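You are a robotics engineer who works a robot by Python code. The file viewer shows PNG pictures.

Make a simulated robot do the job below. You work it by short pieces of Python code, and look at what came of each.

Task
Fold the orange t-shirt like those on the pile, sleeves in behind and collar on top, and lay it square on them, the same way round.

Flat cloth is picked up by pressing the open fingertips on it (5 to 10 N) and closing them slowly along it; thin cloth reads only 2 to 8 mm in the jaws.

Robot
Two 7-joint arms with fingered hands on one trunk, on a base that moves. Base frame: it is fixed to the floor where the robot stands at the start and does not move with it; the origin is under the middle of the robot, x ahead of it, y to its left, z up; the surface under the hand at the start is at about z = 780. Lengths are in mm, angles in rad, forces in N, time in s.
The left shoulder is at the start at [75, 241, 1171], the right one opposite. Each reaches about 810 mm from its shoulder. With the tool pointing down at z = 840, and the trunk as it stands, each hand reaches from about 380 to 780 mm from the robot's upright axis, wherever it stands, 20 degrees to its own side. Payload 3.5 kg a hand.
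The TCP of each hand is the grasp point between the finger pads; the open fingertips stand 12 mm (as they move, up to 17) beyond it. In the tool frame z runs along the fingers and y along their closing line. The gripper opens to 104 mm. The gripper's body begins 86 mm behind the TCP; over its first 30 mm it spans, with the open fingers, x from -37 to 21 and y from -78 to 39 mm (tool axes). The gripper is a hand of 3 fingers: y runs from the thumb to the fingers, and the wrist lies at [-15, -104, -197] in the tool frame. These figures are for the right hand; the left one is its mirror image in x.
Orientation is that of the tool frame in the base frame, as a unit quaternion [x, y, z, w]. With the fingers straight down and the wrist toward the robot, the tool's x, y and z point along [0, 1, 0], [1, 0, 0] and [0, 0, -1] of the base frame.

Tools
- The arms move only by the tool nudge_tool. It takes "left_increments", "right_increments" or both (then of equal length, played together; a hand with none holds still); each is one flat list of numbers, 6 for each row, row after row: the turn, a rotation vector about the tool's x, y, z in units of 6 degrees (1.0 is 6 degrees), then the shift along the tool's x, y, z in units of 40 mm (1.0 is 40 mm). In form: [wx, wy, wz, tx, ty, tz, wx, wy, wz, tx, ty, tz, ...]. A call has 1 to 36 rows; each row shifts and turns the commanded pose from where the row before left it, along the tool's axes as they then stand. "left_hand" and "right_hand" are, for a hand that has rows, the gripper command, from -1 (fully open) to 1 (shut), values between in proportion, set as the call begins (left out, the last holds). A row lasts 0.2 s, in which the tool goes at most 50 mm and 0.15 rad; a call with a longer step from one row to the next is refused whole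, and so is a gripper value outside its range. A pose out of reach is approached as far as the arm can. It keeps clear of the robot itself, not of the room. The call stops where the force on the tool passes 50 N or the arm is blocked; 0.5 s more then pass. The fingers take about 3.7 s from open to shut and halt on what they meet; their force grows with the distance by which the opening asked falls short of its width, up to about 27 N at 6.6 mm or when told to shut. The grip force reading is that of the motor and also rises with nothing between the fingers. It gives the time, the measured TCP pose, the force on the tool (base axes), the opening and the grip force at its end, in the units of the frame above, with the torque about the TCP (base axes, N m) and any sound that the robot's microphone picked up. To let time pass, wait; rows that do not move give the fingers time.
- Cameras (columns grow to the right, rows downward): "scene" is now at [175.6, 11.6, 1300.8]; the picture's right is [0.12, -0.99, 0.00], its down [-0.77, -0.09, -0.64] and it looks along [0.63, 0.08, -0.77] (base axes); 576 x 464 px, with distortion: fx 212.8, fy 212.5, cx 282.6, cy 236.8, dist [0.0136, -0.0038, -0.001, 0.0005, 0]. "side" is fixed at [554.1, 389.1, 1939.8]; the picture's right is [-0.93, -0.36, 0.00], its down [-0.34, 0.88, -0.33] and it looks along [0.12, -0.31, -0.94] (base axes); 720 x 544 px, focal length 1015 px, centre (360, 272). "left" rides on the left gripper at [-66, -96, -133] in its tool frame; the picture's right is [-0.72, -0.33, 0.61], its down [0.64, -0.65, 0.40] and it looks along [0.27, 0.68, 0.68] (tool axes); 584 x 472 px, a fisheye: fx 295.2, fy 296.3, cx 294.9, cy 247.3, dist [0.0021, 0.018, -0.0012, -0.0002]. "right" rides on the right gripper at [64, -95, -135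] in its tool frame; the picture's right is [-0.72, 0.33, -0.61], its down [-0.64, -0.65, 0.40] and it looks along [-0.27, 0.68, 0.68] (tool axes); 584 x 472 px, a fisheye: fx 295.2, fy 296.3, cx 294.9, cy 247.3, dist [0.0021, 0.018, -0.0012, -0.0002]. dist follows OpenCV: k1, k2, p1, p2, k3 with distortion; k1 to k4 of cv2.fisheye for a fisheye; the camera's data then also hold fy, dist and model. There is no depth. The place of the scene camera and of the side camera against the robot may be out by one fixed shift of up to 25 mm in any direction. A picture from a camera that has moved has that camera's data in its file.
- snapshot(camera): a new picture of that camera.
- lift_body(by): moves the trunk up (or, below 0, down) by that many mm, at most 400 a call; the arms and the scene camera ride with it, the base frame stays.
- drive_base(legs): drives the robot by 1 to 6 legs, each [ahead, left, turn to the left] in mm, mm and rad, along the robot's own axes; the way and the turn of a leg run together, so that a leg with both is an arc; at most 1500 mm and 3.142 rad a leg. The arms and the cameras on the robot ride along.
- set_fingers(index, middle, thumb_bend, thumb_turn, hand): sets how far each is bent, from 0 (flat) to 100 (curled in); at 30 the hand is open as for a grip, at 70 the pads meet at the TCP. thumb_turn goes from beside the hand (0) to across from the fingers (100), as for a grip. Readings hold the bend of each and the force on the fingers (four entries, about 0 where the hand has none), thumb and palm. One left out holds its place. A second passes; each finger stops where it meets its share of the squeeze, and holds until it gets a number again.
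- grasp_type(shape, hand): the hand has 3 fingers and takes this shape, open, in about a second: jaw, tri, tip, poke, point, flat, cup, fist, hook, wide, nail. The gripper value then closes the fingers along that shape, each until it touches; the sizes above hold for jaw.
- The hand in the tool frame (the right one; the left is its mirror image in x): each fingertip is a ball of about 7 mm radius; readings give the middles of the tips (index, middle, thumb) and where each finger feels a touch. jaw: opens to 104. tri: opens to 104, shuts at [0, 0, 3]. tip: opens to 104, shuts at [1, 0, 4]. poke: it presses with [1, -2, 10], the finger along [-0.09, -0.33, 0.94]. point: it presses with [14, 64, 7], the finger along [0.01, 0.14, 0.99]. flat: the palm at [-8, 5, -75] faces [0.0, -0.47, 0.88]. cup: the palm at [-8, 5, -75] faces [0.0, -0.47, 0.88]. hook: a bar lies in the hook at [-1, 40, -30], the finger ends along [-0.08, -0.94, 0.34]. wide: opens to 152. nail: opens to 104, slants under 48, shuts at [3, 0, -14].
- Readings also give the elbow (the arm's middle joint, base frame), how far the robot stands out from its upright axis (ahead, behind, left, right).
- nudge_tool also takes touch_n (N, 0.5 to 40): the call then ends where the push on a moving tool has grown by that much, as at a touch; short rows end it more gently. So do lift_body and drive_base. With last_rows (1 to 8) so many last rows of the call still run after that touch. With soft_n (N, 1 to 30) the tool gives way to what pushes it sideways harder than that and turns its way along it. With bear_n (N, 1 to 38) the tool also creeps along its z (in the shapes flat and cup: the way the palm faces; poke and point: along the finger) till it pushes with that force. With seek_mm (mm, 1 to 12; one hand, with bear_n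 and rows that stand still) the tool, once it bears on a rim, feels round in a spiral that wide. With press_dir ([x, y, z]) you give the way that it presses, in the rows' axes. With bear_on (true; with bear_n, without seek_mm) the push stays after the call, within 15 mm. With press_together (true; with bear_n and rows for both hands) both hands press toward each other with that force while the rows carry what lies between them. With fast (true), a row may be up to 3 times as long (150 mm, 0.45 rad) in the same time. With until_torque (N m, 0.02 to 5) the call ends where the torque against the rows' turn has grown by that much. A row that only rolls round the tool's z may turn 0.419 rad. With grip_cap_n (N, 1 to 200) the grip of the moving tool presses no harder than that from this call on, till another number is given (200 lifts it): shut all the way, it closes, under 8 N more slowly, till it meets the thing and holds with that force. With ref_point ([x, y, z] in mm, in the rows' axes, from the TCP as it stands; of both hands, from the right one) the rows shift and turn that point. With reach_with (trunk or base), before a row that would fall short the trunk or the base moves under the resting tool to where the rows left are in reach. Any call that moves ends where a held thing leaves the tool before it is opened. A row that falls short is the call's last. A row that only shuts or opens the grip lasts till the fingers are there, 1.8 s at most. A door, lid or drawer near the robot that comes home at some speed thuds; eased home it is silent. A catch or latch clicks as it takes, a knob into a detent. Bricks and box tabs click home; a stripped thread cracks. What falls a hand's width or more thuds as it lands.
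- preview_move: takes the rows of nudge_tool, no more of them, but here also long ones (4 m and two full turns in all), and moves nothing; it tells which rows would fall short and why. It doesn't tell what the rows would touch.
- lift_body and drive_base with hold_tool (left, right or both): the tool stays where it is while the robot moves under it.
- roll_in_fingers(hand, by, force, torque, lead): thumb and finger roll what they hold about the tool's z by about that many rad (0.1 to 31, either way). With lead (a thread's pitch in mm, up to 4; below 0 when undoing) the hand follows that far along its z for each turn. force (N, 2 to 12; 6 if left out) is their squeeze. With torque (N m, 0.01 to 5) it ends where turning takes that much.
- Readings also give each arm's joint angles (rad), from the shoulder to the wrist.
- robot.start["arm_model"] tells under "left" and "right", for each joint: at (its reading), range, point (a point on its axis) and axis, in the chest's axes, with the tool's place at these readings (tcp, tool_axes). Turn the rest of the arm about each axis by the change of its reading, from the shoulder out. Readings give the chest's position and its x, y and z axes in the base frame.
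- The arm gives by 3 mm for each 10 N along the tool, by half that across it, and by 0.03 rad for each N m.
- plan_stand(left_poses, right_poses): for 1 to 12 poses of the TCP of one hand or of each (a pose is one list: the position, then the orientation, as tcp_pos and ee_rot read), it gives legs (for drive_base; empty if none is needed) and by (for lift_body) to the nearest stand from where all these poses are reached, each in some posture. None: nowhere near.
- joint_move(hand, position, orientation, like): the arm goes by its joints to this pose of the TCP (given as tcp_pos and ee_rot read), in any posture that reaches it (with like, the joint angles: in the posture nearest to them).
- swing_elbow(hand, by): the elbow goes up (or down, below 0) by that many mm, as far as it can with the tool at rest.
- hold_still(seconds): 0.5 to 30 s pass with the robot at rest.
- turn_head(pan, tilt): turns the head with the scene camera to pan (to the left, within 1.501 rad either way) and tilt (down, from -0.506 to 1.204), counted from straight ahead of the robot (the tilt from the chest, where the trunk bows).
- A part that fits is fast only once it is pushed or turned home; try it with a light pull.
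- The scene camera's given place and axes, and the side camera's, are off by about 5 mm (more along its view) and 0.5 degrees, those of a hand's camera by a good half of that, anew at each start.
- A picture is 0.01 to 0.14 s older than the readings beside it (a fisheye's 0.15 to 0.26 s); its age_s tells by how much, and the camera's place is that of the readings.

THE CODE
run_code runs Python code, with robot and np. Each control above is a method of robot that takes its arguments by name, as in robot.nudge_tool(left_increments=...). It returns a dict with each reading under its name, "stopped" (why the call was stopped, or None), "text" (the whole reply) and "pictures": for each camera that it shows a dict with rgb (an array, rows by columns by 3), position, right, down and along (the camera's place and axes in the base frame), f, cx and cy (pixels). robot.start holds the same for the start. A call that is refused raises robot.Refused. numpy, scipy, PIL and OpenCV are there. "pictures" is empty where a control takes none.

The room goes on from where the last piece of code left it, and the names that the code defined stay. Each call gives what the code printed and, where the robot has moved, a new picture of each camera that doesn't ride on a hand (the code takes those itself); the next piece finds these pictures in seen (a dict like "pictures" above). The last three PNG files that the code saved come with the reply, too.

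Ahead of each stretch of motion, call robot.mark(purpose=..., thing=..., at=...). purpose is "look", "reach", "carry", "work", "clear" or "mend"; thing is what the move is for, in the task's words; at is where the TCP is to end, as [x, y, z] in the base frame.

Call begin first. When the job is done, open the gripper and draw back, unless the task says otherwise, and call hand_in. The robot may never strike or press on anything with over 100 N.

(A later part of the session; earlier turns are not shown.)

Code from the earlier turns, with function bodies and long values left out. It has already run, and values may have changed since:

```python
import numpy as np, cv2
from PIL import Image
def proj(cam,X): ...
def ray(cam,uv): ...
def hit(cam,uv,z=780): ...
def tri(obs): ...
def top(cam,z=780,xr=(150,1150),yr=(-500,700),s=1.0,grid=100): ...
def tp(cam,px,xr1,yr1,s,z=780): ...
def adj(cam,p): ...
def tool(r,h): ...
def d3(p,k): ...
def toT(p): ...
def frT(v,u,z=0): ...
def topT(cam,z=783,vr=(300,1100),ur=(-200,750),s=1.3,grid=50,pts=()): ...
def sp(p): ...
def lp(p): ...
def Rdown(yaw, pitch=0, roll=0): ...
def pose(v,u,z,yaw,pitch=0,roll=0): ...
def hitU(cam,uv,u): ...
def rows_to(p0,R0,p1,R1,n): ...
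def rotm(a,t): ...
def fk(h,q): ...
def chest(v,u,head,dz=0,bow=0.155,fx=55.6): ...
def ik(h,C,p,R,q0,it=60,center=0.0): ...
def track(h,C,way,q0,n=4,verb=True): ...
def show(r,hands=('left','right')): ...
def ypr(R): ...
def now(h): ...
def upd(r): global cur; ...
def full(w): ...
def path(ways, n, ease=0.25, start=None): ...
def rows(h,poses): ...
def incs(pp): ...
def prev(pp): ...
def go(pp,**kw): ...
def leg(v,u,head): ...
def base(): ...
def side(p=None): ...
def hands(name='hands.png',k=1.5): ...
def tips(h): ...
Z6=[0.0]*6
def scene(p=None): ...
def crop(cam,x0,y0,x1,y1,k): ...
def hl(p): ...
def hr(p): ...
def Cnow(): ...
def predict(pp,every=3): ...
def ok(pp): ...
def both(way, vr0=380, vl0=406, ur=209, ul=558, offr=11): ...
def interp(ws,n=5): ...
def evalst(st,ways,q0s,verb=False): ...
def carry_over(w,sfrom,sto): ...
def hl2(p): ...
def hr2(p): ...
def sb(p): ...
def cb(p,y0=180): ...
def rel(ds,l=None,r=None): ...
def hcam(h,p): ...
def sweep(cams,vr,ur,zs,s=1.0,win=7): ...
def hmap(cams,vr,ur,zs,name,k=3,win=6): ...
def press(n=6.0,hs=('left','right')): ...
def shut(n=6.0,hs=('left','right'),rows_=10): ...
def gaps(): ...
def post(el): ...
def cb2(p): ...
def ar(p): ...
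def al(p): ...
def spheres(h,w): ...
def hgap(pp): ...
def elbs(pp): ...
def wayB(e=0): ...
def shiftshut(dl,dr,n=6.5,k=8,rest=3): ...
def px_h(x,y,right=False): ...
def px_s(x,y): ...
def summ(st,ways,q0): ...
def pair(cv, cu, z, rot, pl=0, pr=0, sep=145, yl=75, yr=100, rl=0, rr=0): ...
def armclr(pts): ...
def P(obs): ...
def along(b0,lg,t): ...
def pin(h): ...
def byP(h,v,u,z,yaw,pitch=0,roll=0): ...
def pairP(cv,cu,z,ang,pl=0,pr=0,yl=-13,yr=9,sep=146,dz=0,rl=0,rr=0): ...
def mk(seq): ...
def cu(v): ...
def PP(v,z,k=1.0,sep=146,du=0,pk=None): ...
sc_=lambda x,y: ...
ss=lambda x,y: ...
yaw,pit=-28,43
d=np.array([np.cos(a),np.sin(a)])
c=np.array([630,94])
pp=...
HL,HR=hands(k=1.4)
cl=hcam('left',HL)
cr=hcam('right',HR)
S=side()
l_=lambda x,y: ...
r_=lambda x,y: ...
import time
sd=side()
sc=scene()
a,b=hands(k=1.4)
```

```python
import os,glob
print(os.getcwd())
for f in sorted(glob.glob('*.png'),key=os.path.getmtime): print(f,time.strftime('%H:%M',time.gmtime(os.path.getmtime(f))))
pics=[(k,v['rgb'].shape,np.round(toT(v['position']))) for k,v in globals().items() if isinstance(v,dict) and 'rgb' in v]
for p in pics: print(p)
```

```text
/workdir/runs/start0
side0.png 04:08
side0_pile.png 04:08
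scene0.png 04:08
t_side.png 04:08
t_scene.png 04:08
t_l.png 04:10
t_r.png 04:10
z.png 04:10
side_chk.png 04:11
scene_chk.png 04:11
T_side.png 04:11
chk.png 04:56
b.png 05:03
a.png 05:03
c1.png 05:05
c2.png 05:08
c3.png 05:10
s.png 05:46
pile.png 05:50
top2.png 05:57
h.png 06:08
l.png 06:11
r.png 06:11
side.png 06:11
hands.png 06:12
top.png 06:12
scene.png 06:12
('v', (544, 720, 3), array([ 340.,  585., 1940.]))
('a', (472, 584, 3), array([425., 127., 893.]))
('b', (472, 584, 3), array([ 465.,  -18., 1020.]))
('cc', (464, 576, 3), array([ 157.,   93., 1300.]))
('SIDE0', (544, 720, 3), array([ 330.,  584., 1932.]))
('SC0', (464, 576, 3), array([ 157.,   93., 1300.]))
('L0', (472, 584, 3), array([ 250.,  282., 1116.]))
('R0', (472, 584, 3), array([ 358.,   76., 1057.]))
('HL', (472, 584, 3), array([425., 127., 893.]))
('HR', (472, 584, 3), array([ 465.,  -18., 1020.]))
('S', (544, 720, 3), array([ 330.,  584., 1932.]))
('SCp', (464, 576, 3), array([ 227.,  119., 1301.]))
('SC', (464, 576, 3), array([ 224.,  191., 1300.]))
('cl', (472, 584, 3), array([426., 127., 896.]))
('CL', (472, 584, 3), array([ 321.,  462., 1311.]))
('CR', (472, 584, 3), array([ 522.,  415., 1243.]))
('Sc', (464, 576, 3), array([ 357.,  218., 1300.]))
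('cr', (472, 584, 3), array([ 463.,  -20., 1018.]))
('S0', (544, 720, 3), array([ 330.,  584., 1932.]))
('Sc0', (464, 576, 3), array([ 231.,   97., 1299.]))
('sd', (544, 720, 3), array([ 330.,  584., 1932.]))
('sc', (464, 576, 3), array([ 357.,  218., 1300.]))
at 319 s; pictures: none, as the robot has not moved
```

View /workdir/runs/start0/T_side.png

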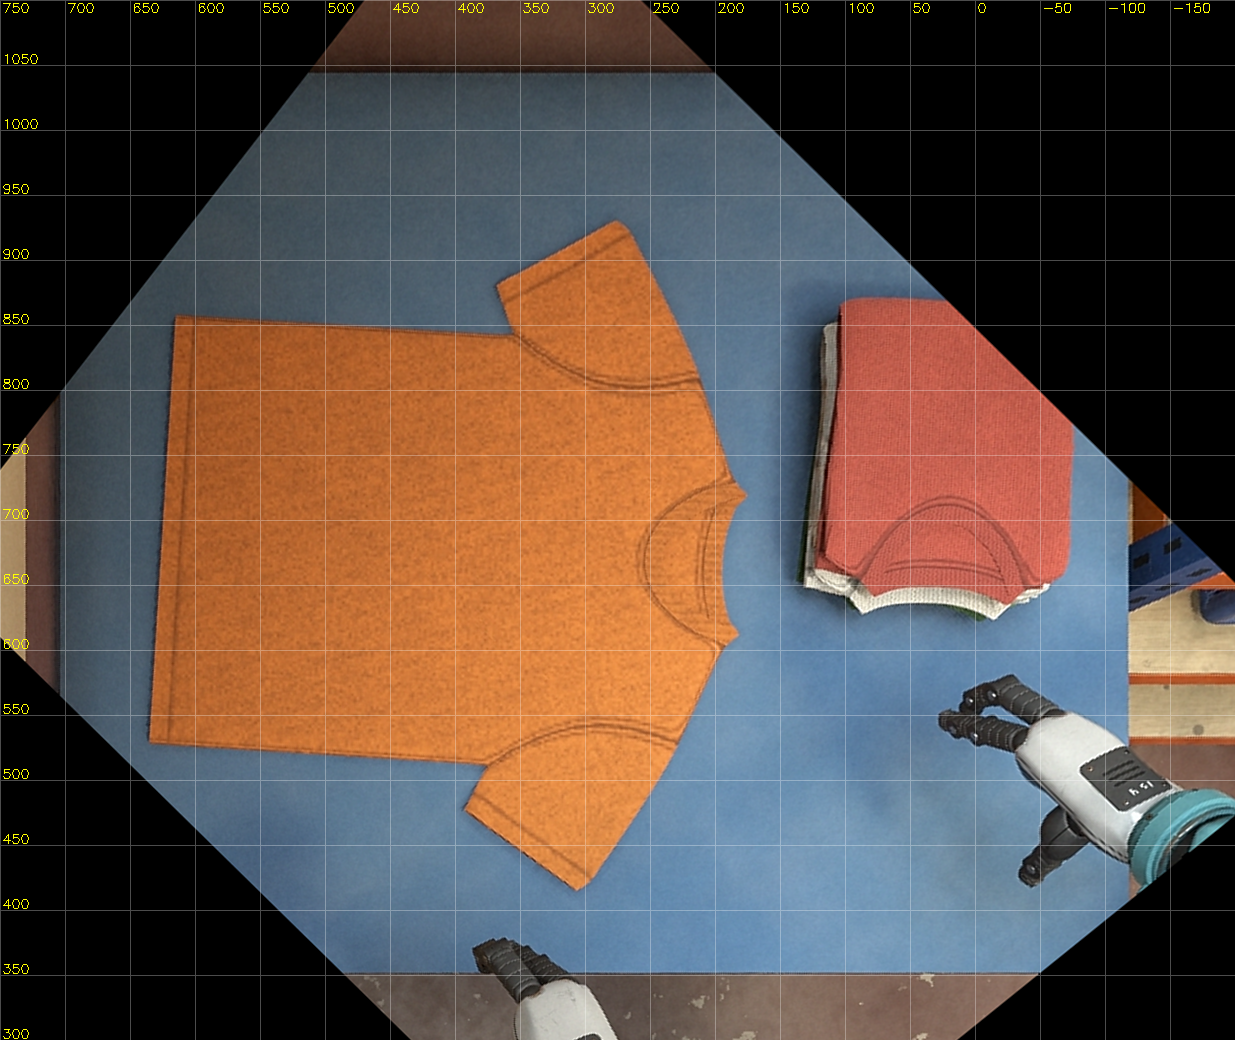

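View /workdir/runs/start0/s.png

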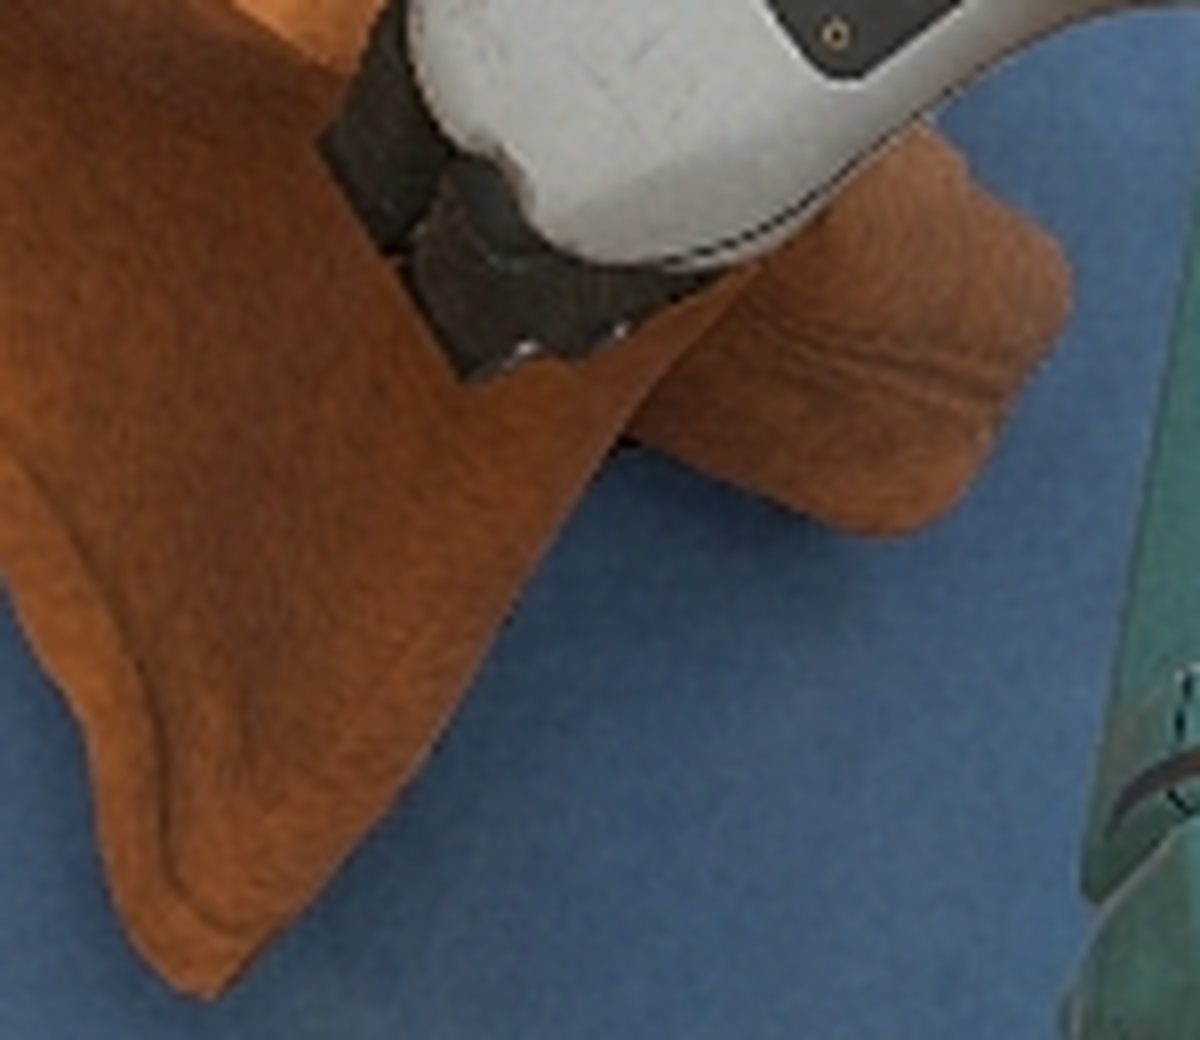

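View /workdir/runs/start0/top2.png

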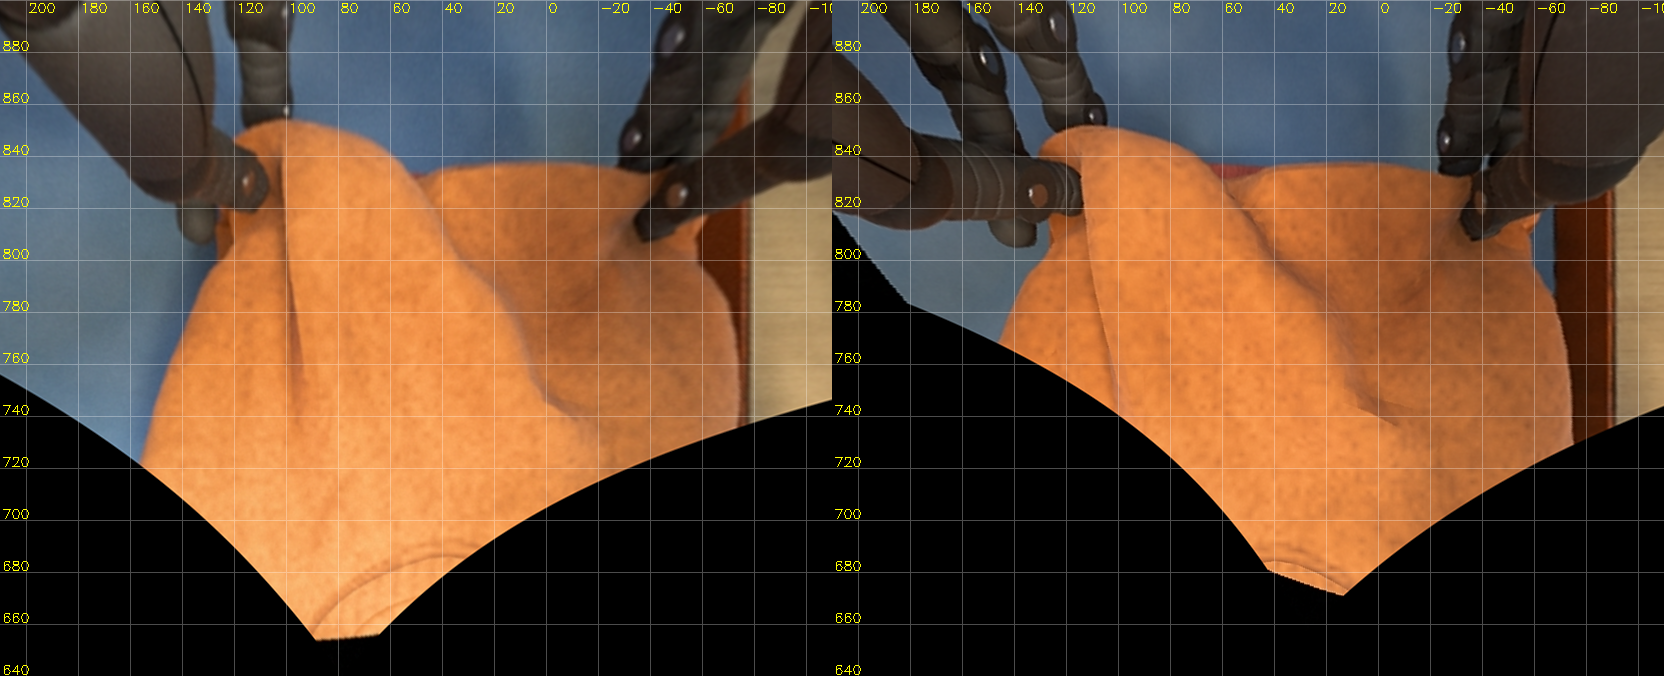

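View /workdir/runs/start0/l.png

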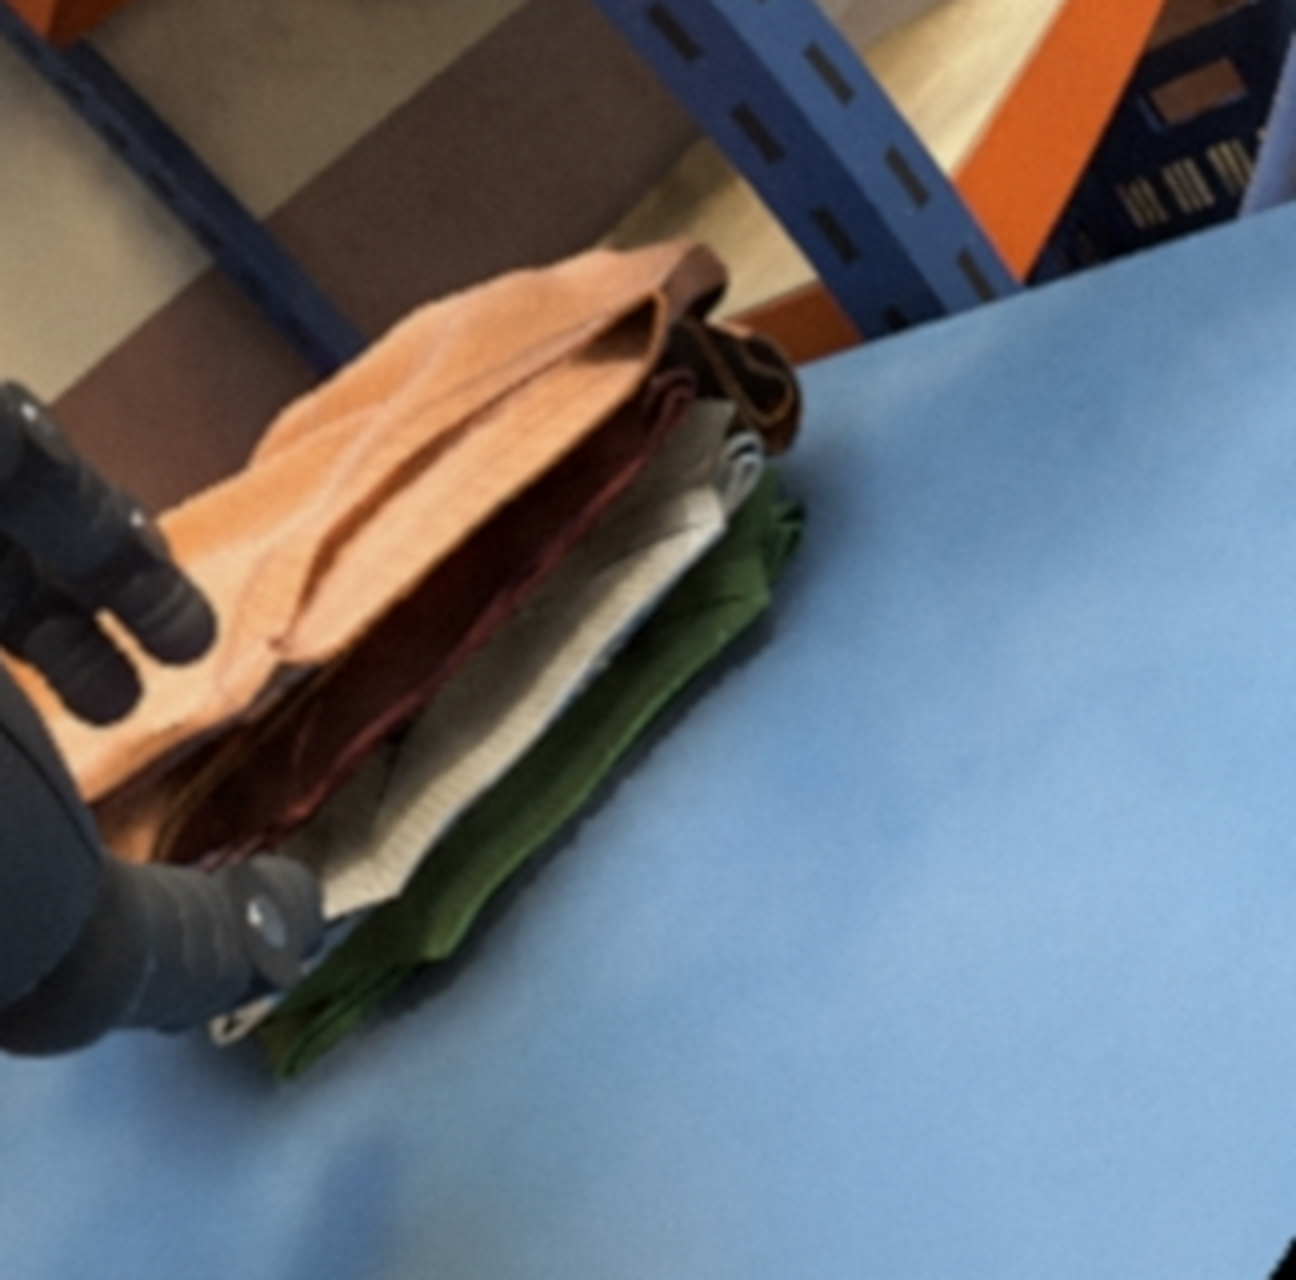

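View /workdir/runs/start0/r.png

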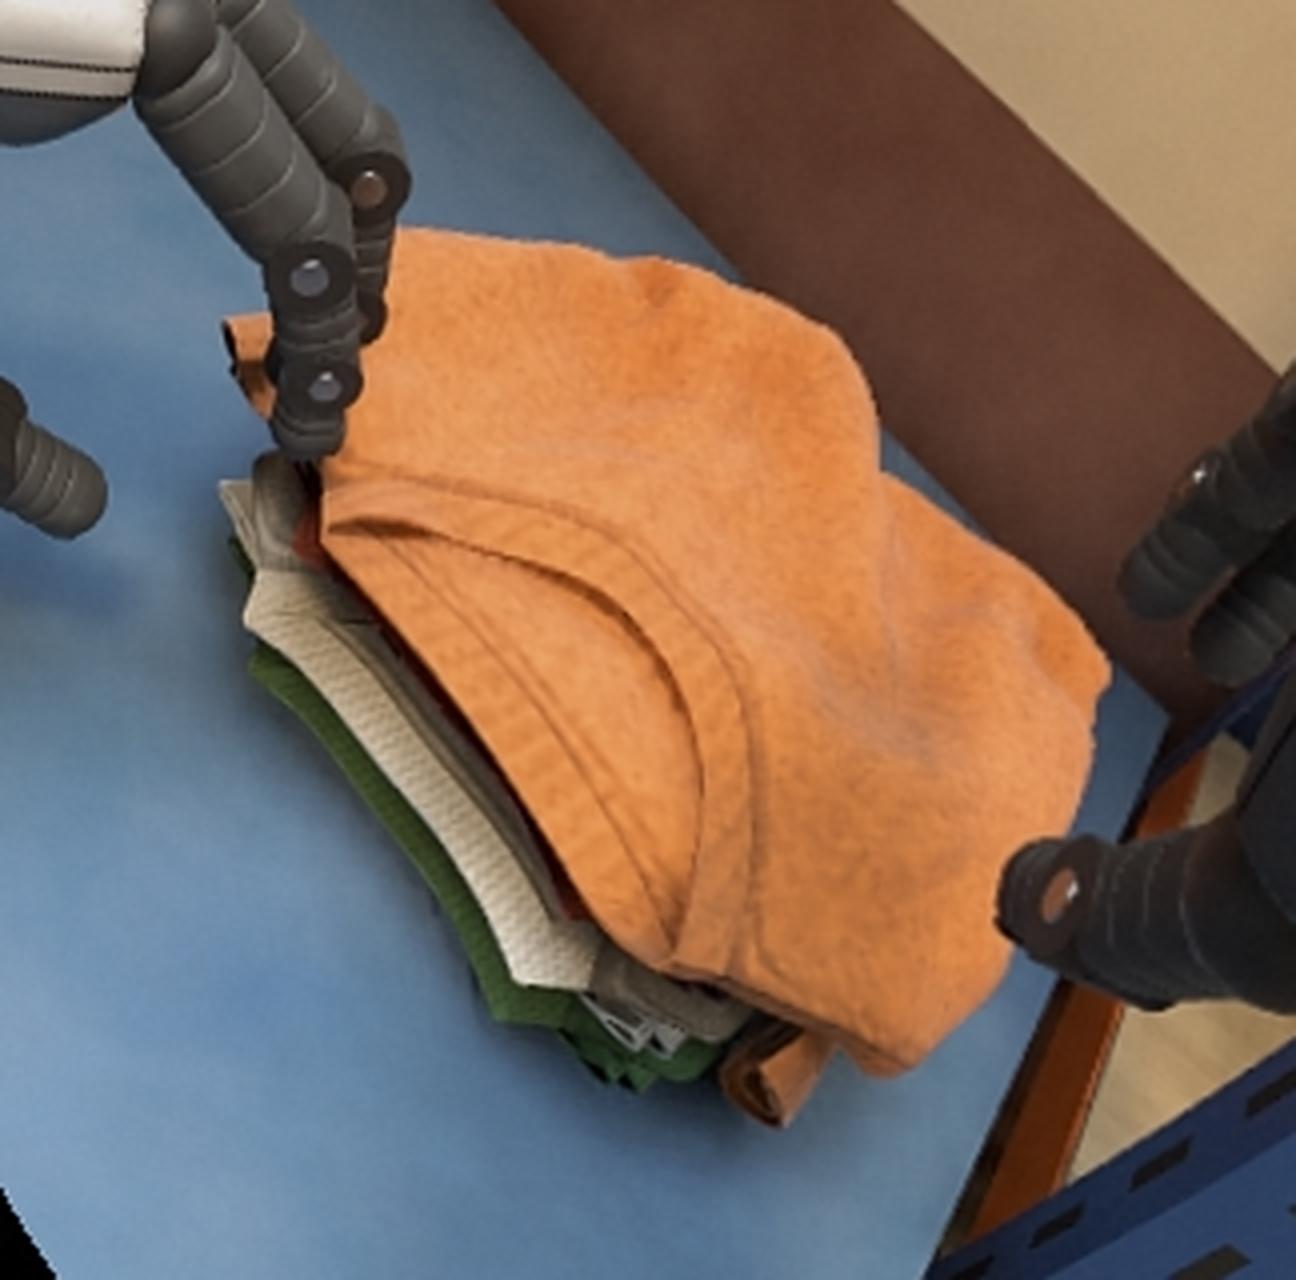

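```python
pp=path({'left':[(615,102,857,-28,43,0),(630,94,855,-28,43,0)],'right':[(604,-62,895,20,38,0),(608,-61,850,25,43,0)]},9)
prev(pp);elbs(pp);print(hgap(pp))
for pit in (43,50,55):
    pp2=path({'left':[(630,94,855,-28,43,0)],'right':[(645,-44,843,25,pit,0)]},9);print(pit,ok(pp2));elbs(pp2)
print(tips('left'))
```

```text
left_increments max step 5.4 mm 0.2 deg
right_increments max step 15.0 mm 2.4 deg
every row is in reach
left ik err 0 max elbow u 435 post 572 min z 1035 end [ 573.  431. 1042.] [ 1.33  0.19 -2.08  1.92 -0.41 -1.6   1.94]
right ik err 0 max elbow u -268 post 406 min z 1006 end [ 177. -268. 1006.] [ 0.19  1.05 -0.62  1.99 -1.67 -0.07  2.51]
112.92574030239336
43 True
left ik err 0 max elbow u 435 post 572 min z 1036 end [ 572.  431. 1042.] [ 1.33  0.19 -2.08  1.92 -0.41 -1.6   1.94]
right ik err 0 max elbow u -253 post 401 min z 985 end [ 211. -253.  985.] [ 0.35  0.94 -0.73  1.89 -0.85 -0.04  1.68]
50 True
left ik err 0 max elbow u 435 post 572 min z 1036 end [ 572.  431. 1042.] [ 1.33  0.19 -2.08  1.92 -0.41 -1.6   1.94]
right ik err 0 max elbow u -173 post 401 min z 914 end [ 176. -173.  914.] [ 0.08  0.59 -0.25  1.82 -1.21  0.3   1.74]
55 True
left ik err 0 max elbow u 435 post 572 min z 1036 end [ 572.  431. 1042.] [ 1.33  0.19 -2.08  1.92 -0.41 -1.6   1.94]
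right ik err 0 max elbow u -123 post 402 min z 889 end [ 173. -123.  889.] [ 0.04  0.39 -0.08  1.76 -1.18  0.5   1.57]
[array([613.83201379,  95.9731251 , 874.39712826]), array([622.16282268, 110.91597661, 873.49778849]), array([582.7427476 , 119.09912212, 840.23829646])]
at 319 s; pictures: scene, side
```

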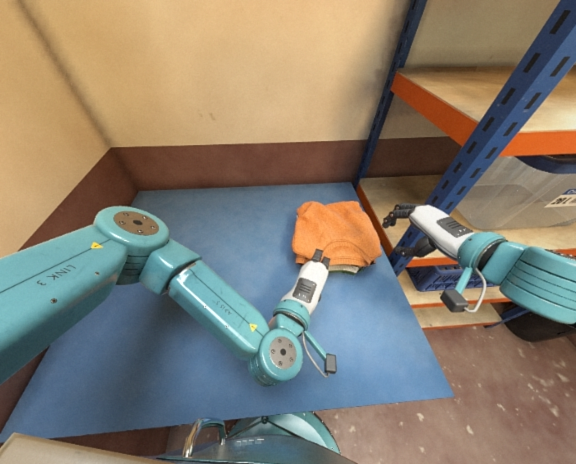

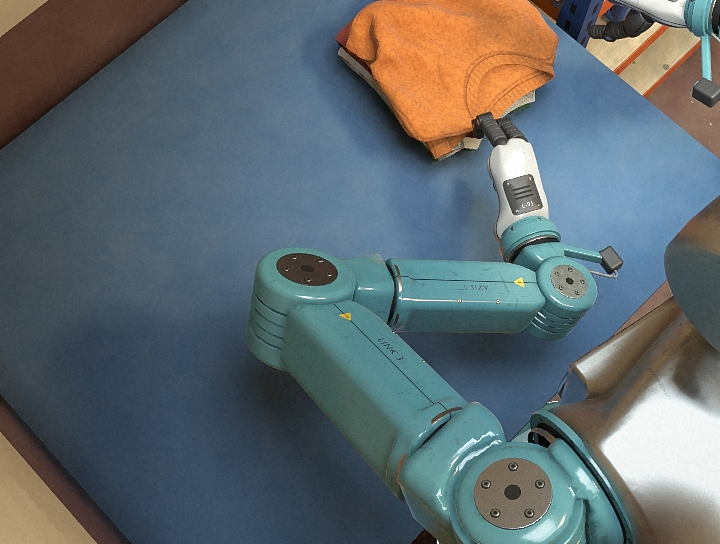

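```python
pp=path({'left':[(615,102,857,-28,43,0),(630,94,855,-28,43,0)],'right':[(608,-50,895,12,36,0),(608,-52,850,10,40,0)]},9)
prev(pp);elbs(pp)
if ok(pp):
    robot.mark(purpose='mend',thing='orange t-shirt',at=[float(x) for x in frT(630,94,855)])
    r=go(pp,right_hand=0.3)
    a,b=hands(k=1.4);print(tips('left'),tips('right'))
    CL,CR=hcam('left',a),hcam('right',b)
    Image.fromarray(a['rgb'][120:440,170:490]).resize((1120,1120),Image.LANCZOS).save('l.png')
    Image.fromarray(b['rgb'][120:440,90:410]).resize((1120,1120),Image.LANCZOS).save('r.png')
```

```text
left_increments max step 5.3 mm 0.2 deg
right_increments max step 14.2 mm 1.6 deg
every row is in reach
left ik err 0 max elbow u 435 post 572 min z 1036 end [ 573.  431. 1042.] [ 1.33  0.19 -2.08  1.92 -0.41 -1.6   1.94]
right ik err 0 max elbow u -284 post 403 min z 1035 end [ 219. -284. 1035.] [ 0.58  1.12 -1.19  2.15 -0.78 -0.65  1.76]
t 320.7 stopped None
  left [630.1  93.9 855.2] ypr [-28.1  43.1  -0.2] F [1.8, 0.5, 0.7] w 37.1 gf 0.1 elb [ 566.  441. 1030.] q [ 1.28  0.22 -2.03  1.92 -0.45 -1.57  1.89]
  right [609.  -52.2 849.6] ypr [ 9.6 40.2  0. ] F [0.5, 0.3, 1.1] w 36.4 gf 0.0 elb [ 221. -283. 1035.] q [ 0.6   1.12 -1.21  2.15 -0.79 -0.66  1.78]
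[array([645.55985665,  78.65520969, 870.24023383]), array([654.04392681,  93.50721683, 869.27150411]), array([614.94214286, 101.78716414, 835.66208632])] [array([630.16005073, -42.5584389 , 862.47091611]), array([632.48506523, -58.89977629, 863.14545274]), array([591.39164606, -54.60823733, 830.29665377])]
at 321 s; pictures: scene, side, hands.png, l.png, r.png
```

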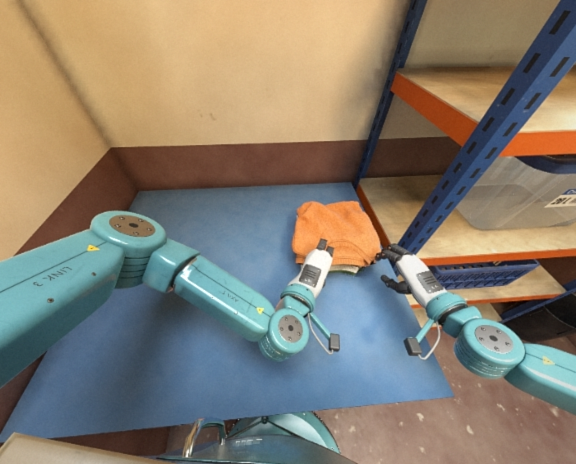

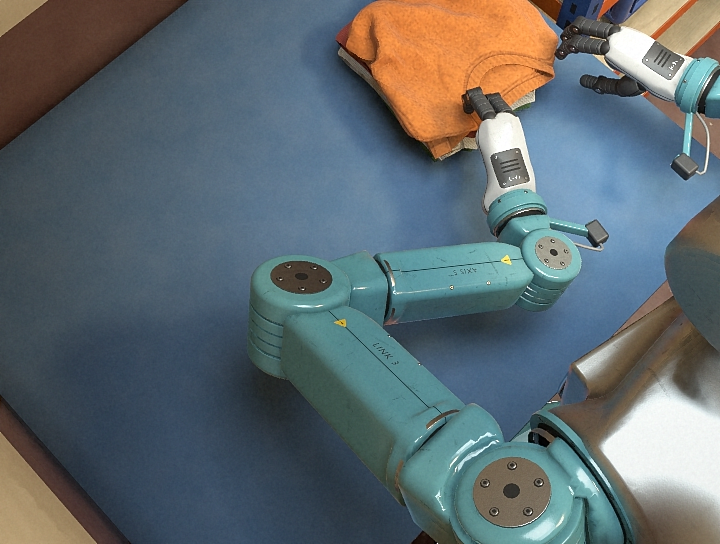

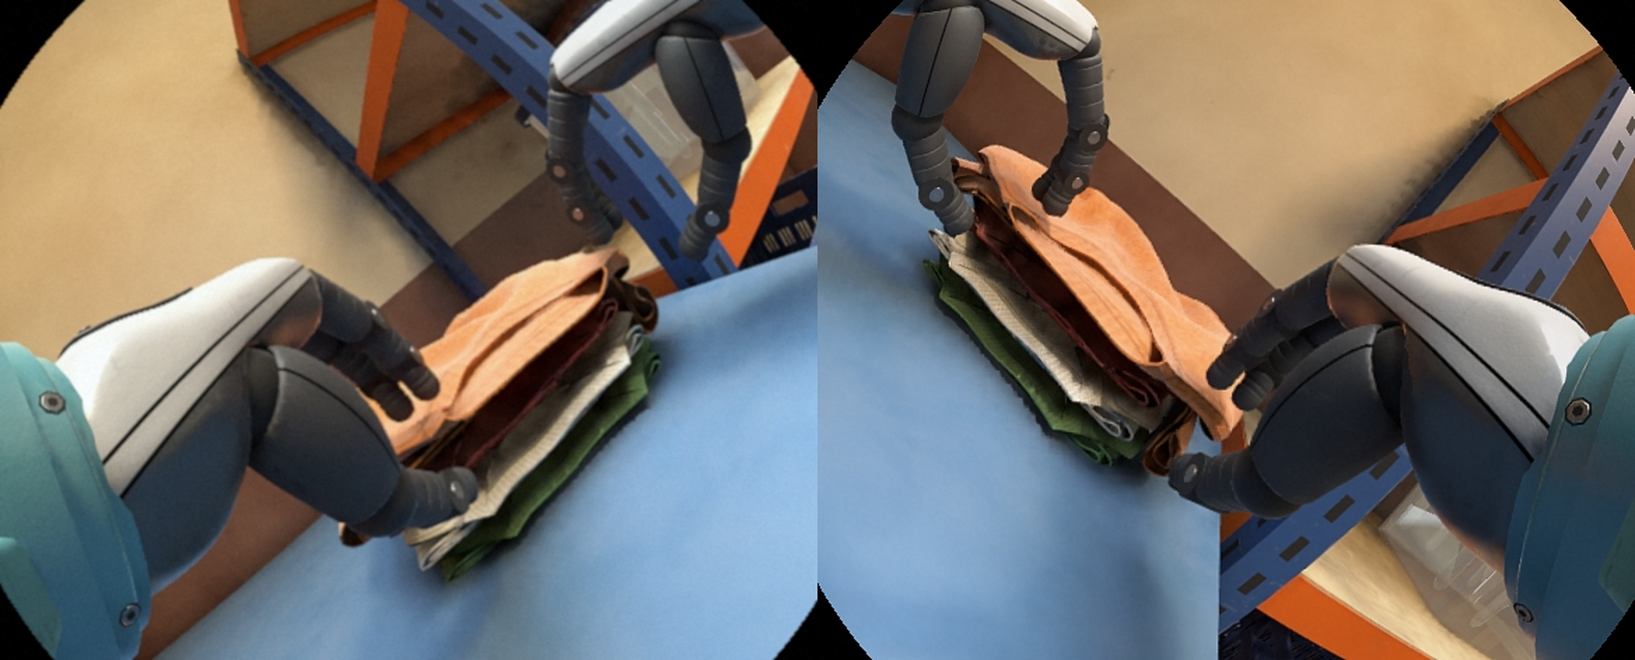

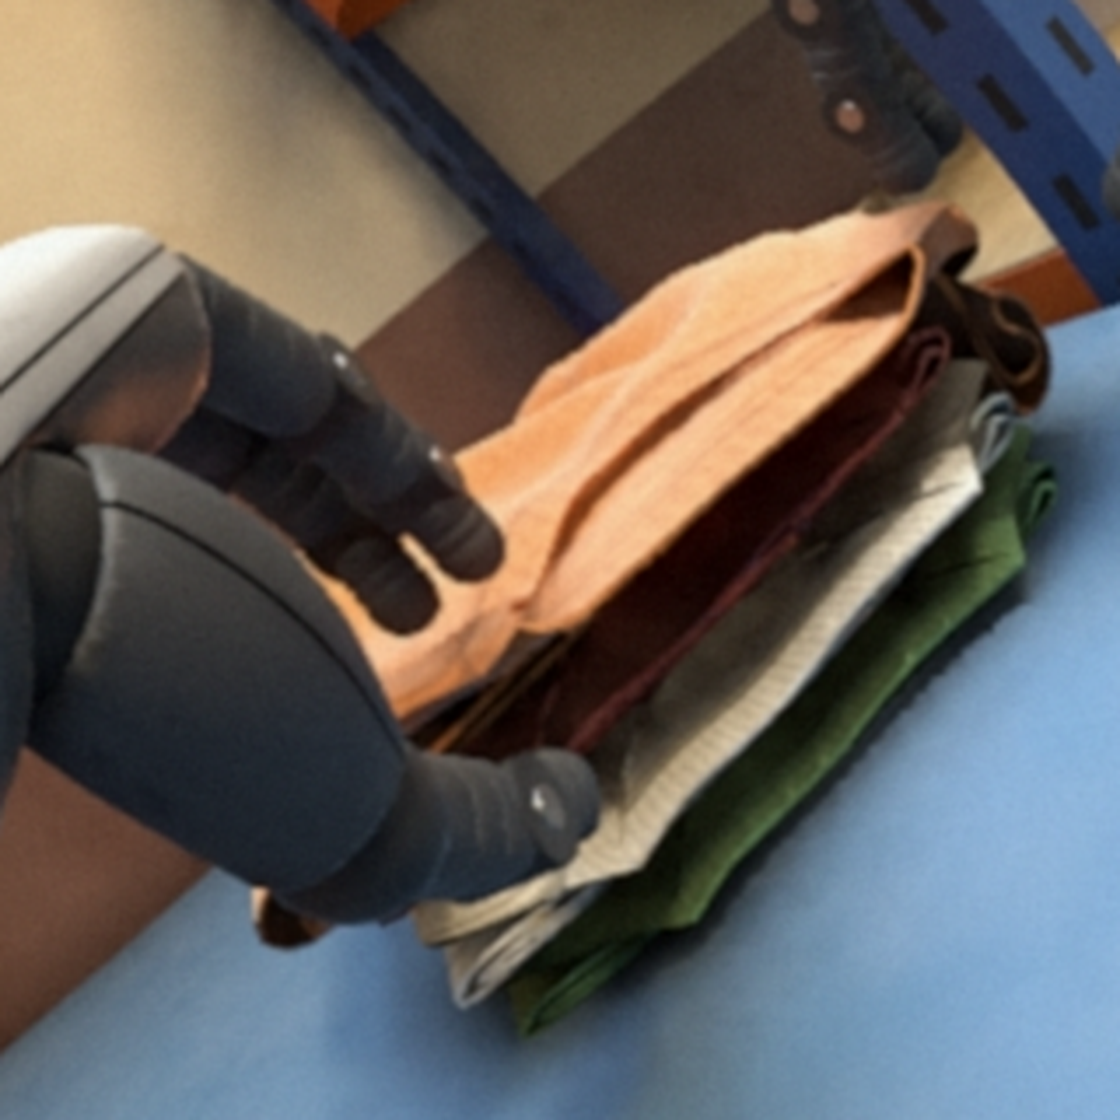

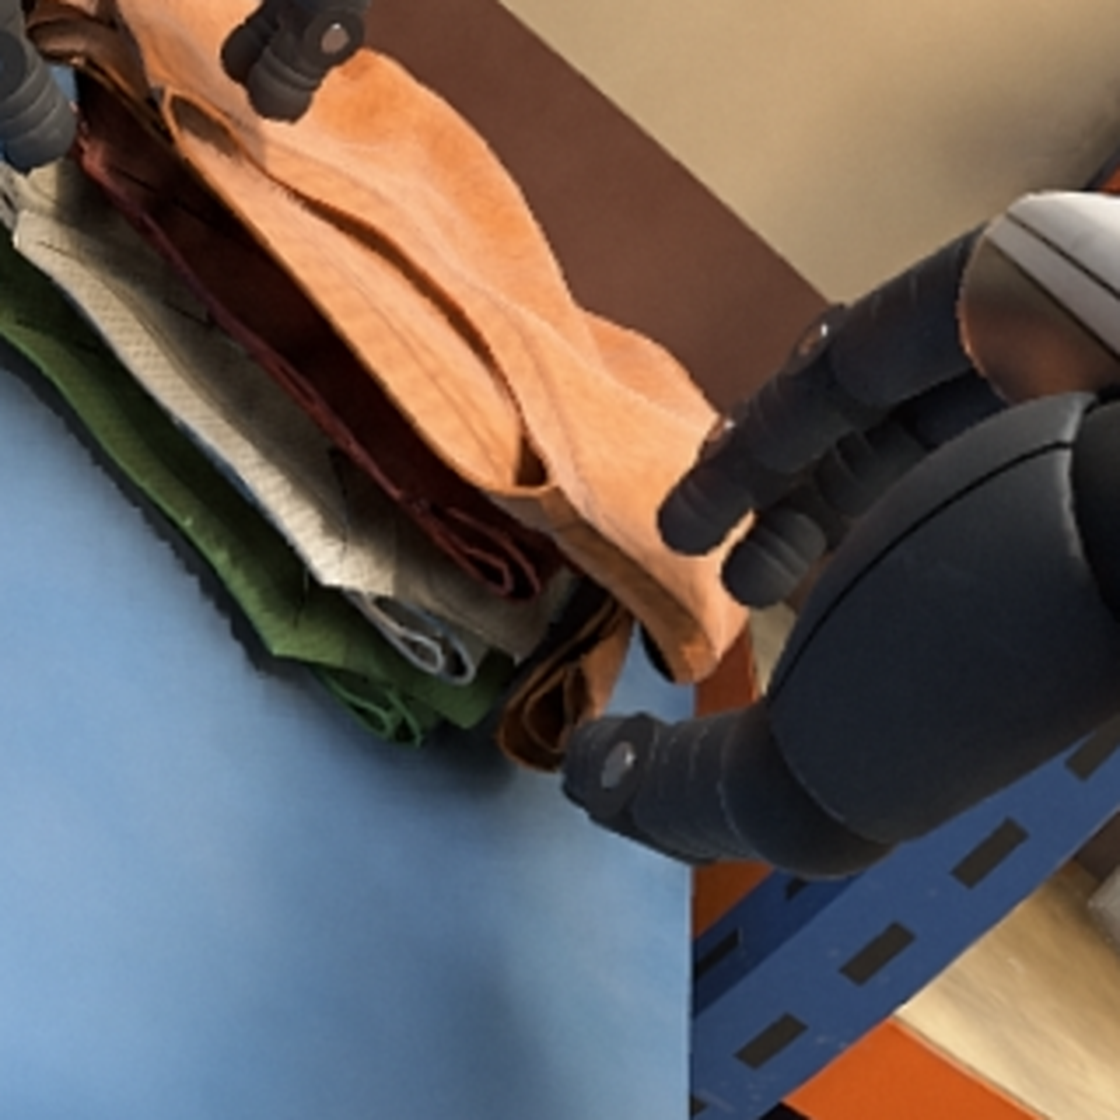

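```python
lp=lambda x,y:(170+x/3.5,120+y/3.5)
rp=lambda x,y:(90+x/3.5,120+y/3.5)
print('R tip',P([(CL,lp(917,250)),(CR,rp(555,488))]))
print('L tip',P([(CL,lp(520,620)),(CR,rp(168,92))]))
print('R corner',P([(CL,lp(958,208)),(CR,rp(718,660))]))
print('R corner low',P([(CL,lp(972,255)),(CR,rp(680,680))]))
print('hem corner',P([(CL,lp(1030,405)),(CR,rp(535,770))]))
print('red R corner',P([(CL,lp(935,335)),(CR,rp(525,592))]))
def ov(cam,pic,x0,y0,pts,name):
    im=np.array(Image.fromarray(pic['rgb'][y0:y0+320,x0:x0+320]).resize((1120,1120),Image.LANCZOS))
    for i,p in enumerate(pts):
        uv=(proj(cam,frT(*p))[0]-[x0,y0]+.5)*3.5;cv2.circle(im,tuple(int(x) for x in uv),5,(0,255,0),-1);cv2.putText(im,str(i),(int(uv[0])+6,int(uv[1])),0,.7,(0,255,255),2)
    Image.fromarray(im).save(name)
pts=[(630,94,855),(645,-44,843),(640,-40,843),(648,-55,838)]
ov(CL,a,170,120,pts,'l.png');ov(CR,b,90,120,pts,'r.png')
```

```text
R tip (array([615., -20., 850.]), array([0.2, 0.2]))
L tip (array([617.,  85., 854.]), array([1.5, 1.5]))
R corner (array([653., -72., 839.]), array([1.3, 1.3]))
R corner low (array([658., -70., 828.]), array([0.5, 0.5]))
hem corner (array([666., -63., 785.]), array([1.1, 1.1]))
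red R corner (array([640., -30., 826.]), array([1.9, 1.9]))
at 321 s; pictures: l.png, r.png
```

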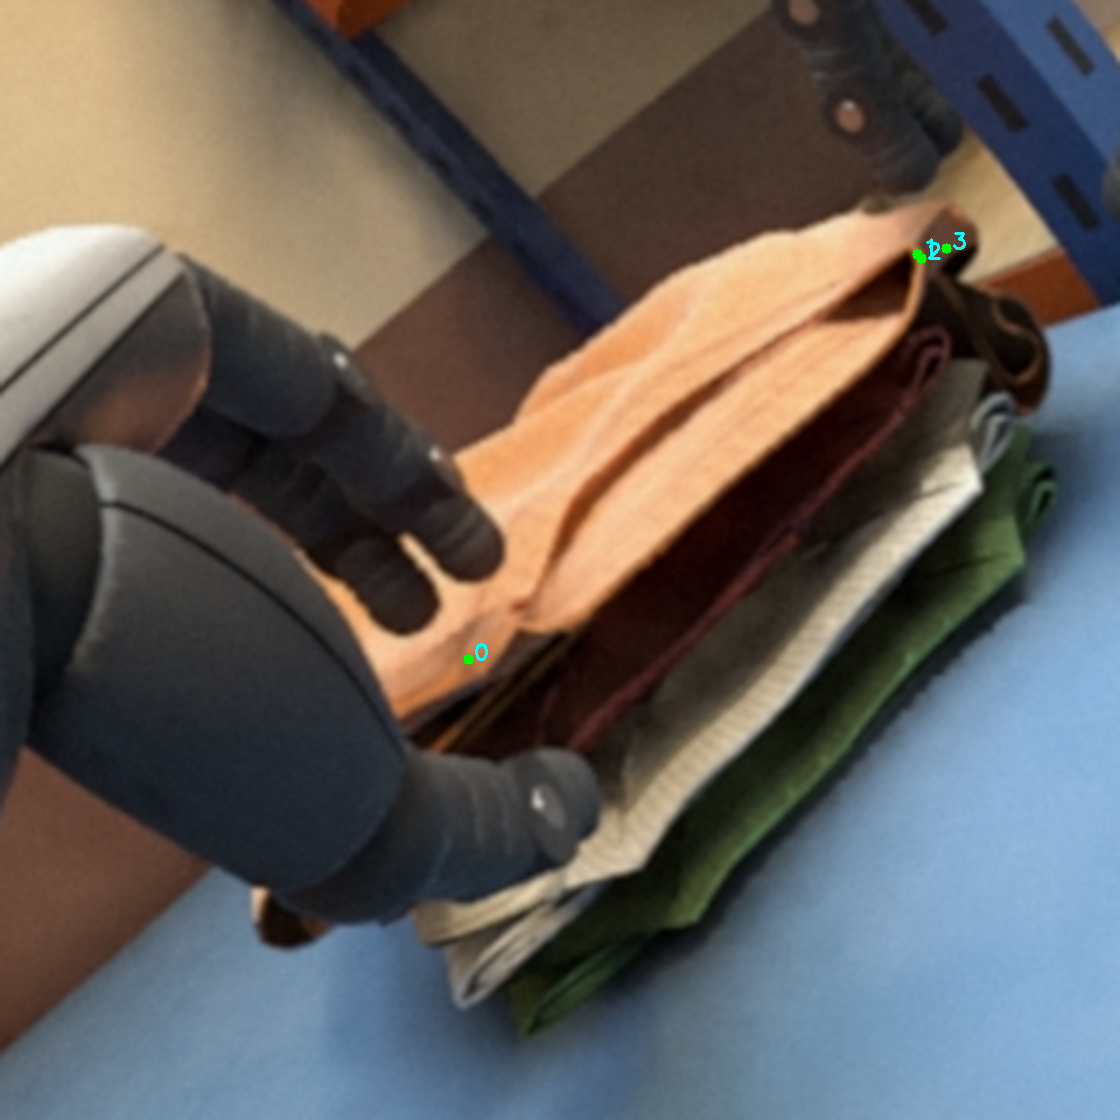

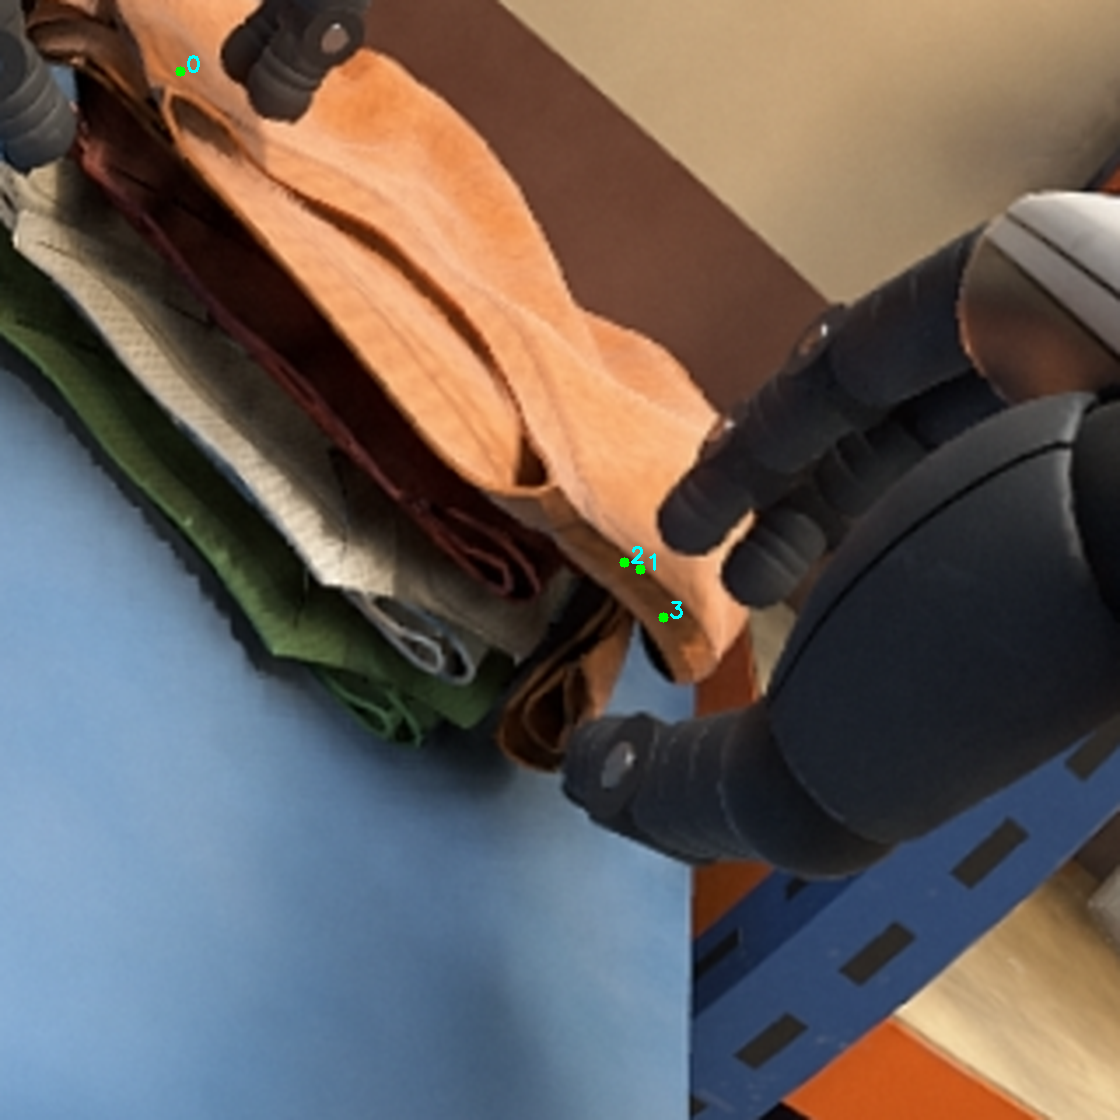

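```python
pp=path({'left':[(633,92.5,855,-28,43,0)],'right':[(630,-50,844,10,40,0),(648,-47,843,10,40,0)]},6)
prev(pp)
robot.mark(purpose='mend',thing='orange t-shirt',at=[float(x) for x in frT(648,-47,843)])
r=go(pp)
r=upd(robot.nudge_tool(left_increments=Z6*9,right_increments=Z6*9,left_hand=1,right_hand=1));show(r);gaps()
a,b=hands(k=1.4)
Image.fromarray(a['rgb'][120:440,170:490]).resize((1120,1120),Image.LANCZOS).save('l.png')
Image.fromarray(b['rgb'][120:440,90:410]).resize((1120,1120),Image.LANCZOS).save('r.png')
```

```text
Traceback (most recent call last):
  File "code138", line 2, in <module>
    pp=path({'left':[(633,92.5,855,-28,43,0)],'right':[(630,-50,844,10,40,0),(648,-47,843,10,40,0)]},6)
  File "code10", line 24, in path
    d=np.max([np.maximum(np.linalg.norm(np.diff(w[:,:3],axis=0),axis=1),4*np.linalg.norm(np.diff(w[:,3:],axis=0),axis=1)) for w in W.values()],axis=0)+1e-3
      ~~~~~~^^^^^^^^^^^^^^^^^^^^^^^^^^^^^^^^^^^^^^^^^^^^^^^^^^^^^^^^^^^^^^^^^^^^^^^^^^^^^^^^^^^^^^^^^^^^^^^^^^^^^^^^^^^^^^^^^^^^^^^^^^^^^^^^^^^^^^^^^^
ValueError: setting an array element with a sequence. The requested array has an inhomogeneous shape after 1 dimensions. The detected shape was (2,) + inhomogeneous part.
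at 321 s; pictures: none, as the robot has not moved
```

```python
pp=path({'left':[(631.5,93.2,855,-28,43,0),(633,92.5,855,-28,43,0)],'right':[(630,-50,844,10,40,0),(648,-47,843,10,40,0)]},6)
prev(pp)
robot.mark(purpose='mend',thing='orange t-shirt',at=[float(x) for x in frT(648,-47,843)])
r=go(pp)
r=upd(robot.nudge_tool(left_increments=Z6*9,right_increments=Z6*9,left_hand=1,right_hand=1));show(r);gaps()
a,b=hands(k=1.4)
Image.fromarray(a['rgb'][120:440,170:490]).resize((1120,1120),Image.LANCZOS).save('l.png')
Image.fromarray(b['rgb'][120:440,90:410]).resize((1120,1120),Image.LANCZOS).save('r.png')
```

```text
left_increments max step 0.7 mm 0.1 deg
right_increments max step 8.2 mm 0.2 deg
every row is in reach
t 322.3 stopped None
  left [632.7  92.6 854.1] ypr [-28.4  43.1   0.4] F [2.3, 0.1, 0.6] w 37.1 gf 0.0 elb [ 562.  445. 1021.] q [ 1.24  0.23 -1.99  1.91 -0.47 -1.54  1.85]
  right [647.6 -46.2 842.6] ypr [10.2 40.1  0. ] F [-0.2, 0.3, 0.5] w 36.4 gf 0.1 elb [ 247. -271. 1018.] q [ 0.67  1.02 -1.21  2.02 -0.71 -0.6   1.72]
t 326.5 stopped None
  left [632.2  92.9 855.8] ypr [-28.5  43.1   0.5] F [2.3, 0.8, 3.2] w 0.0 gf 27.0 elb [ 563.  444. 1022.] q [ 1.24  0.23 -1.99  1.91 -0.47 -1.55  1.84]
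  right [647.3 -46.5 844.6] ypr [10.1 40.4  0. ] F [-0.6, -0.4, 3.0] w 0.0 gf 27.1 elb [ 246. -272. 1019.] q [ 0.67  1.02 -1.21  2.03 -0.71 -0.6   1.72]
  left [[-5.6, -0.5, 2.5], [12.1, -1.1, 3.0], [2.7, -11.5, 2.8]] gaps [-0.2  0. ]
  right [[7.0, 14.7, 2.8], [-10.8, -0.7, 4.4], [2.6, -0.8, 1.9]] gaps [ 2.1 -0.4]
at 327 s; pictures: scene, side, hands.png, l.png, r.png
```

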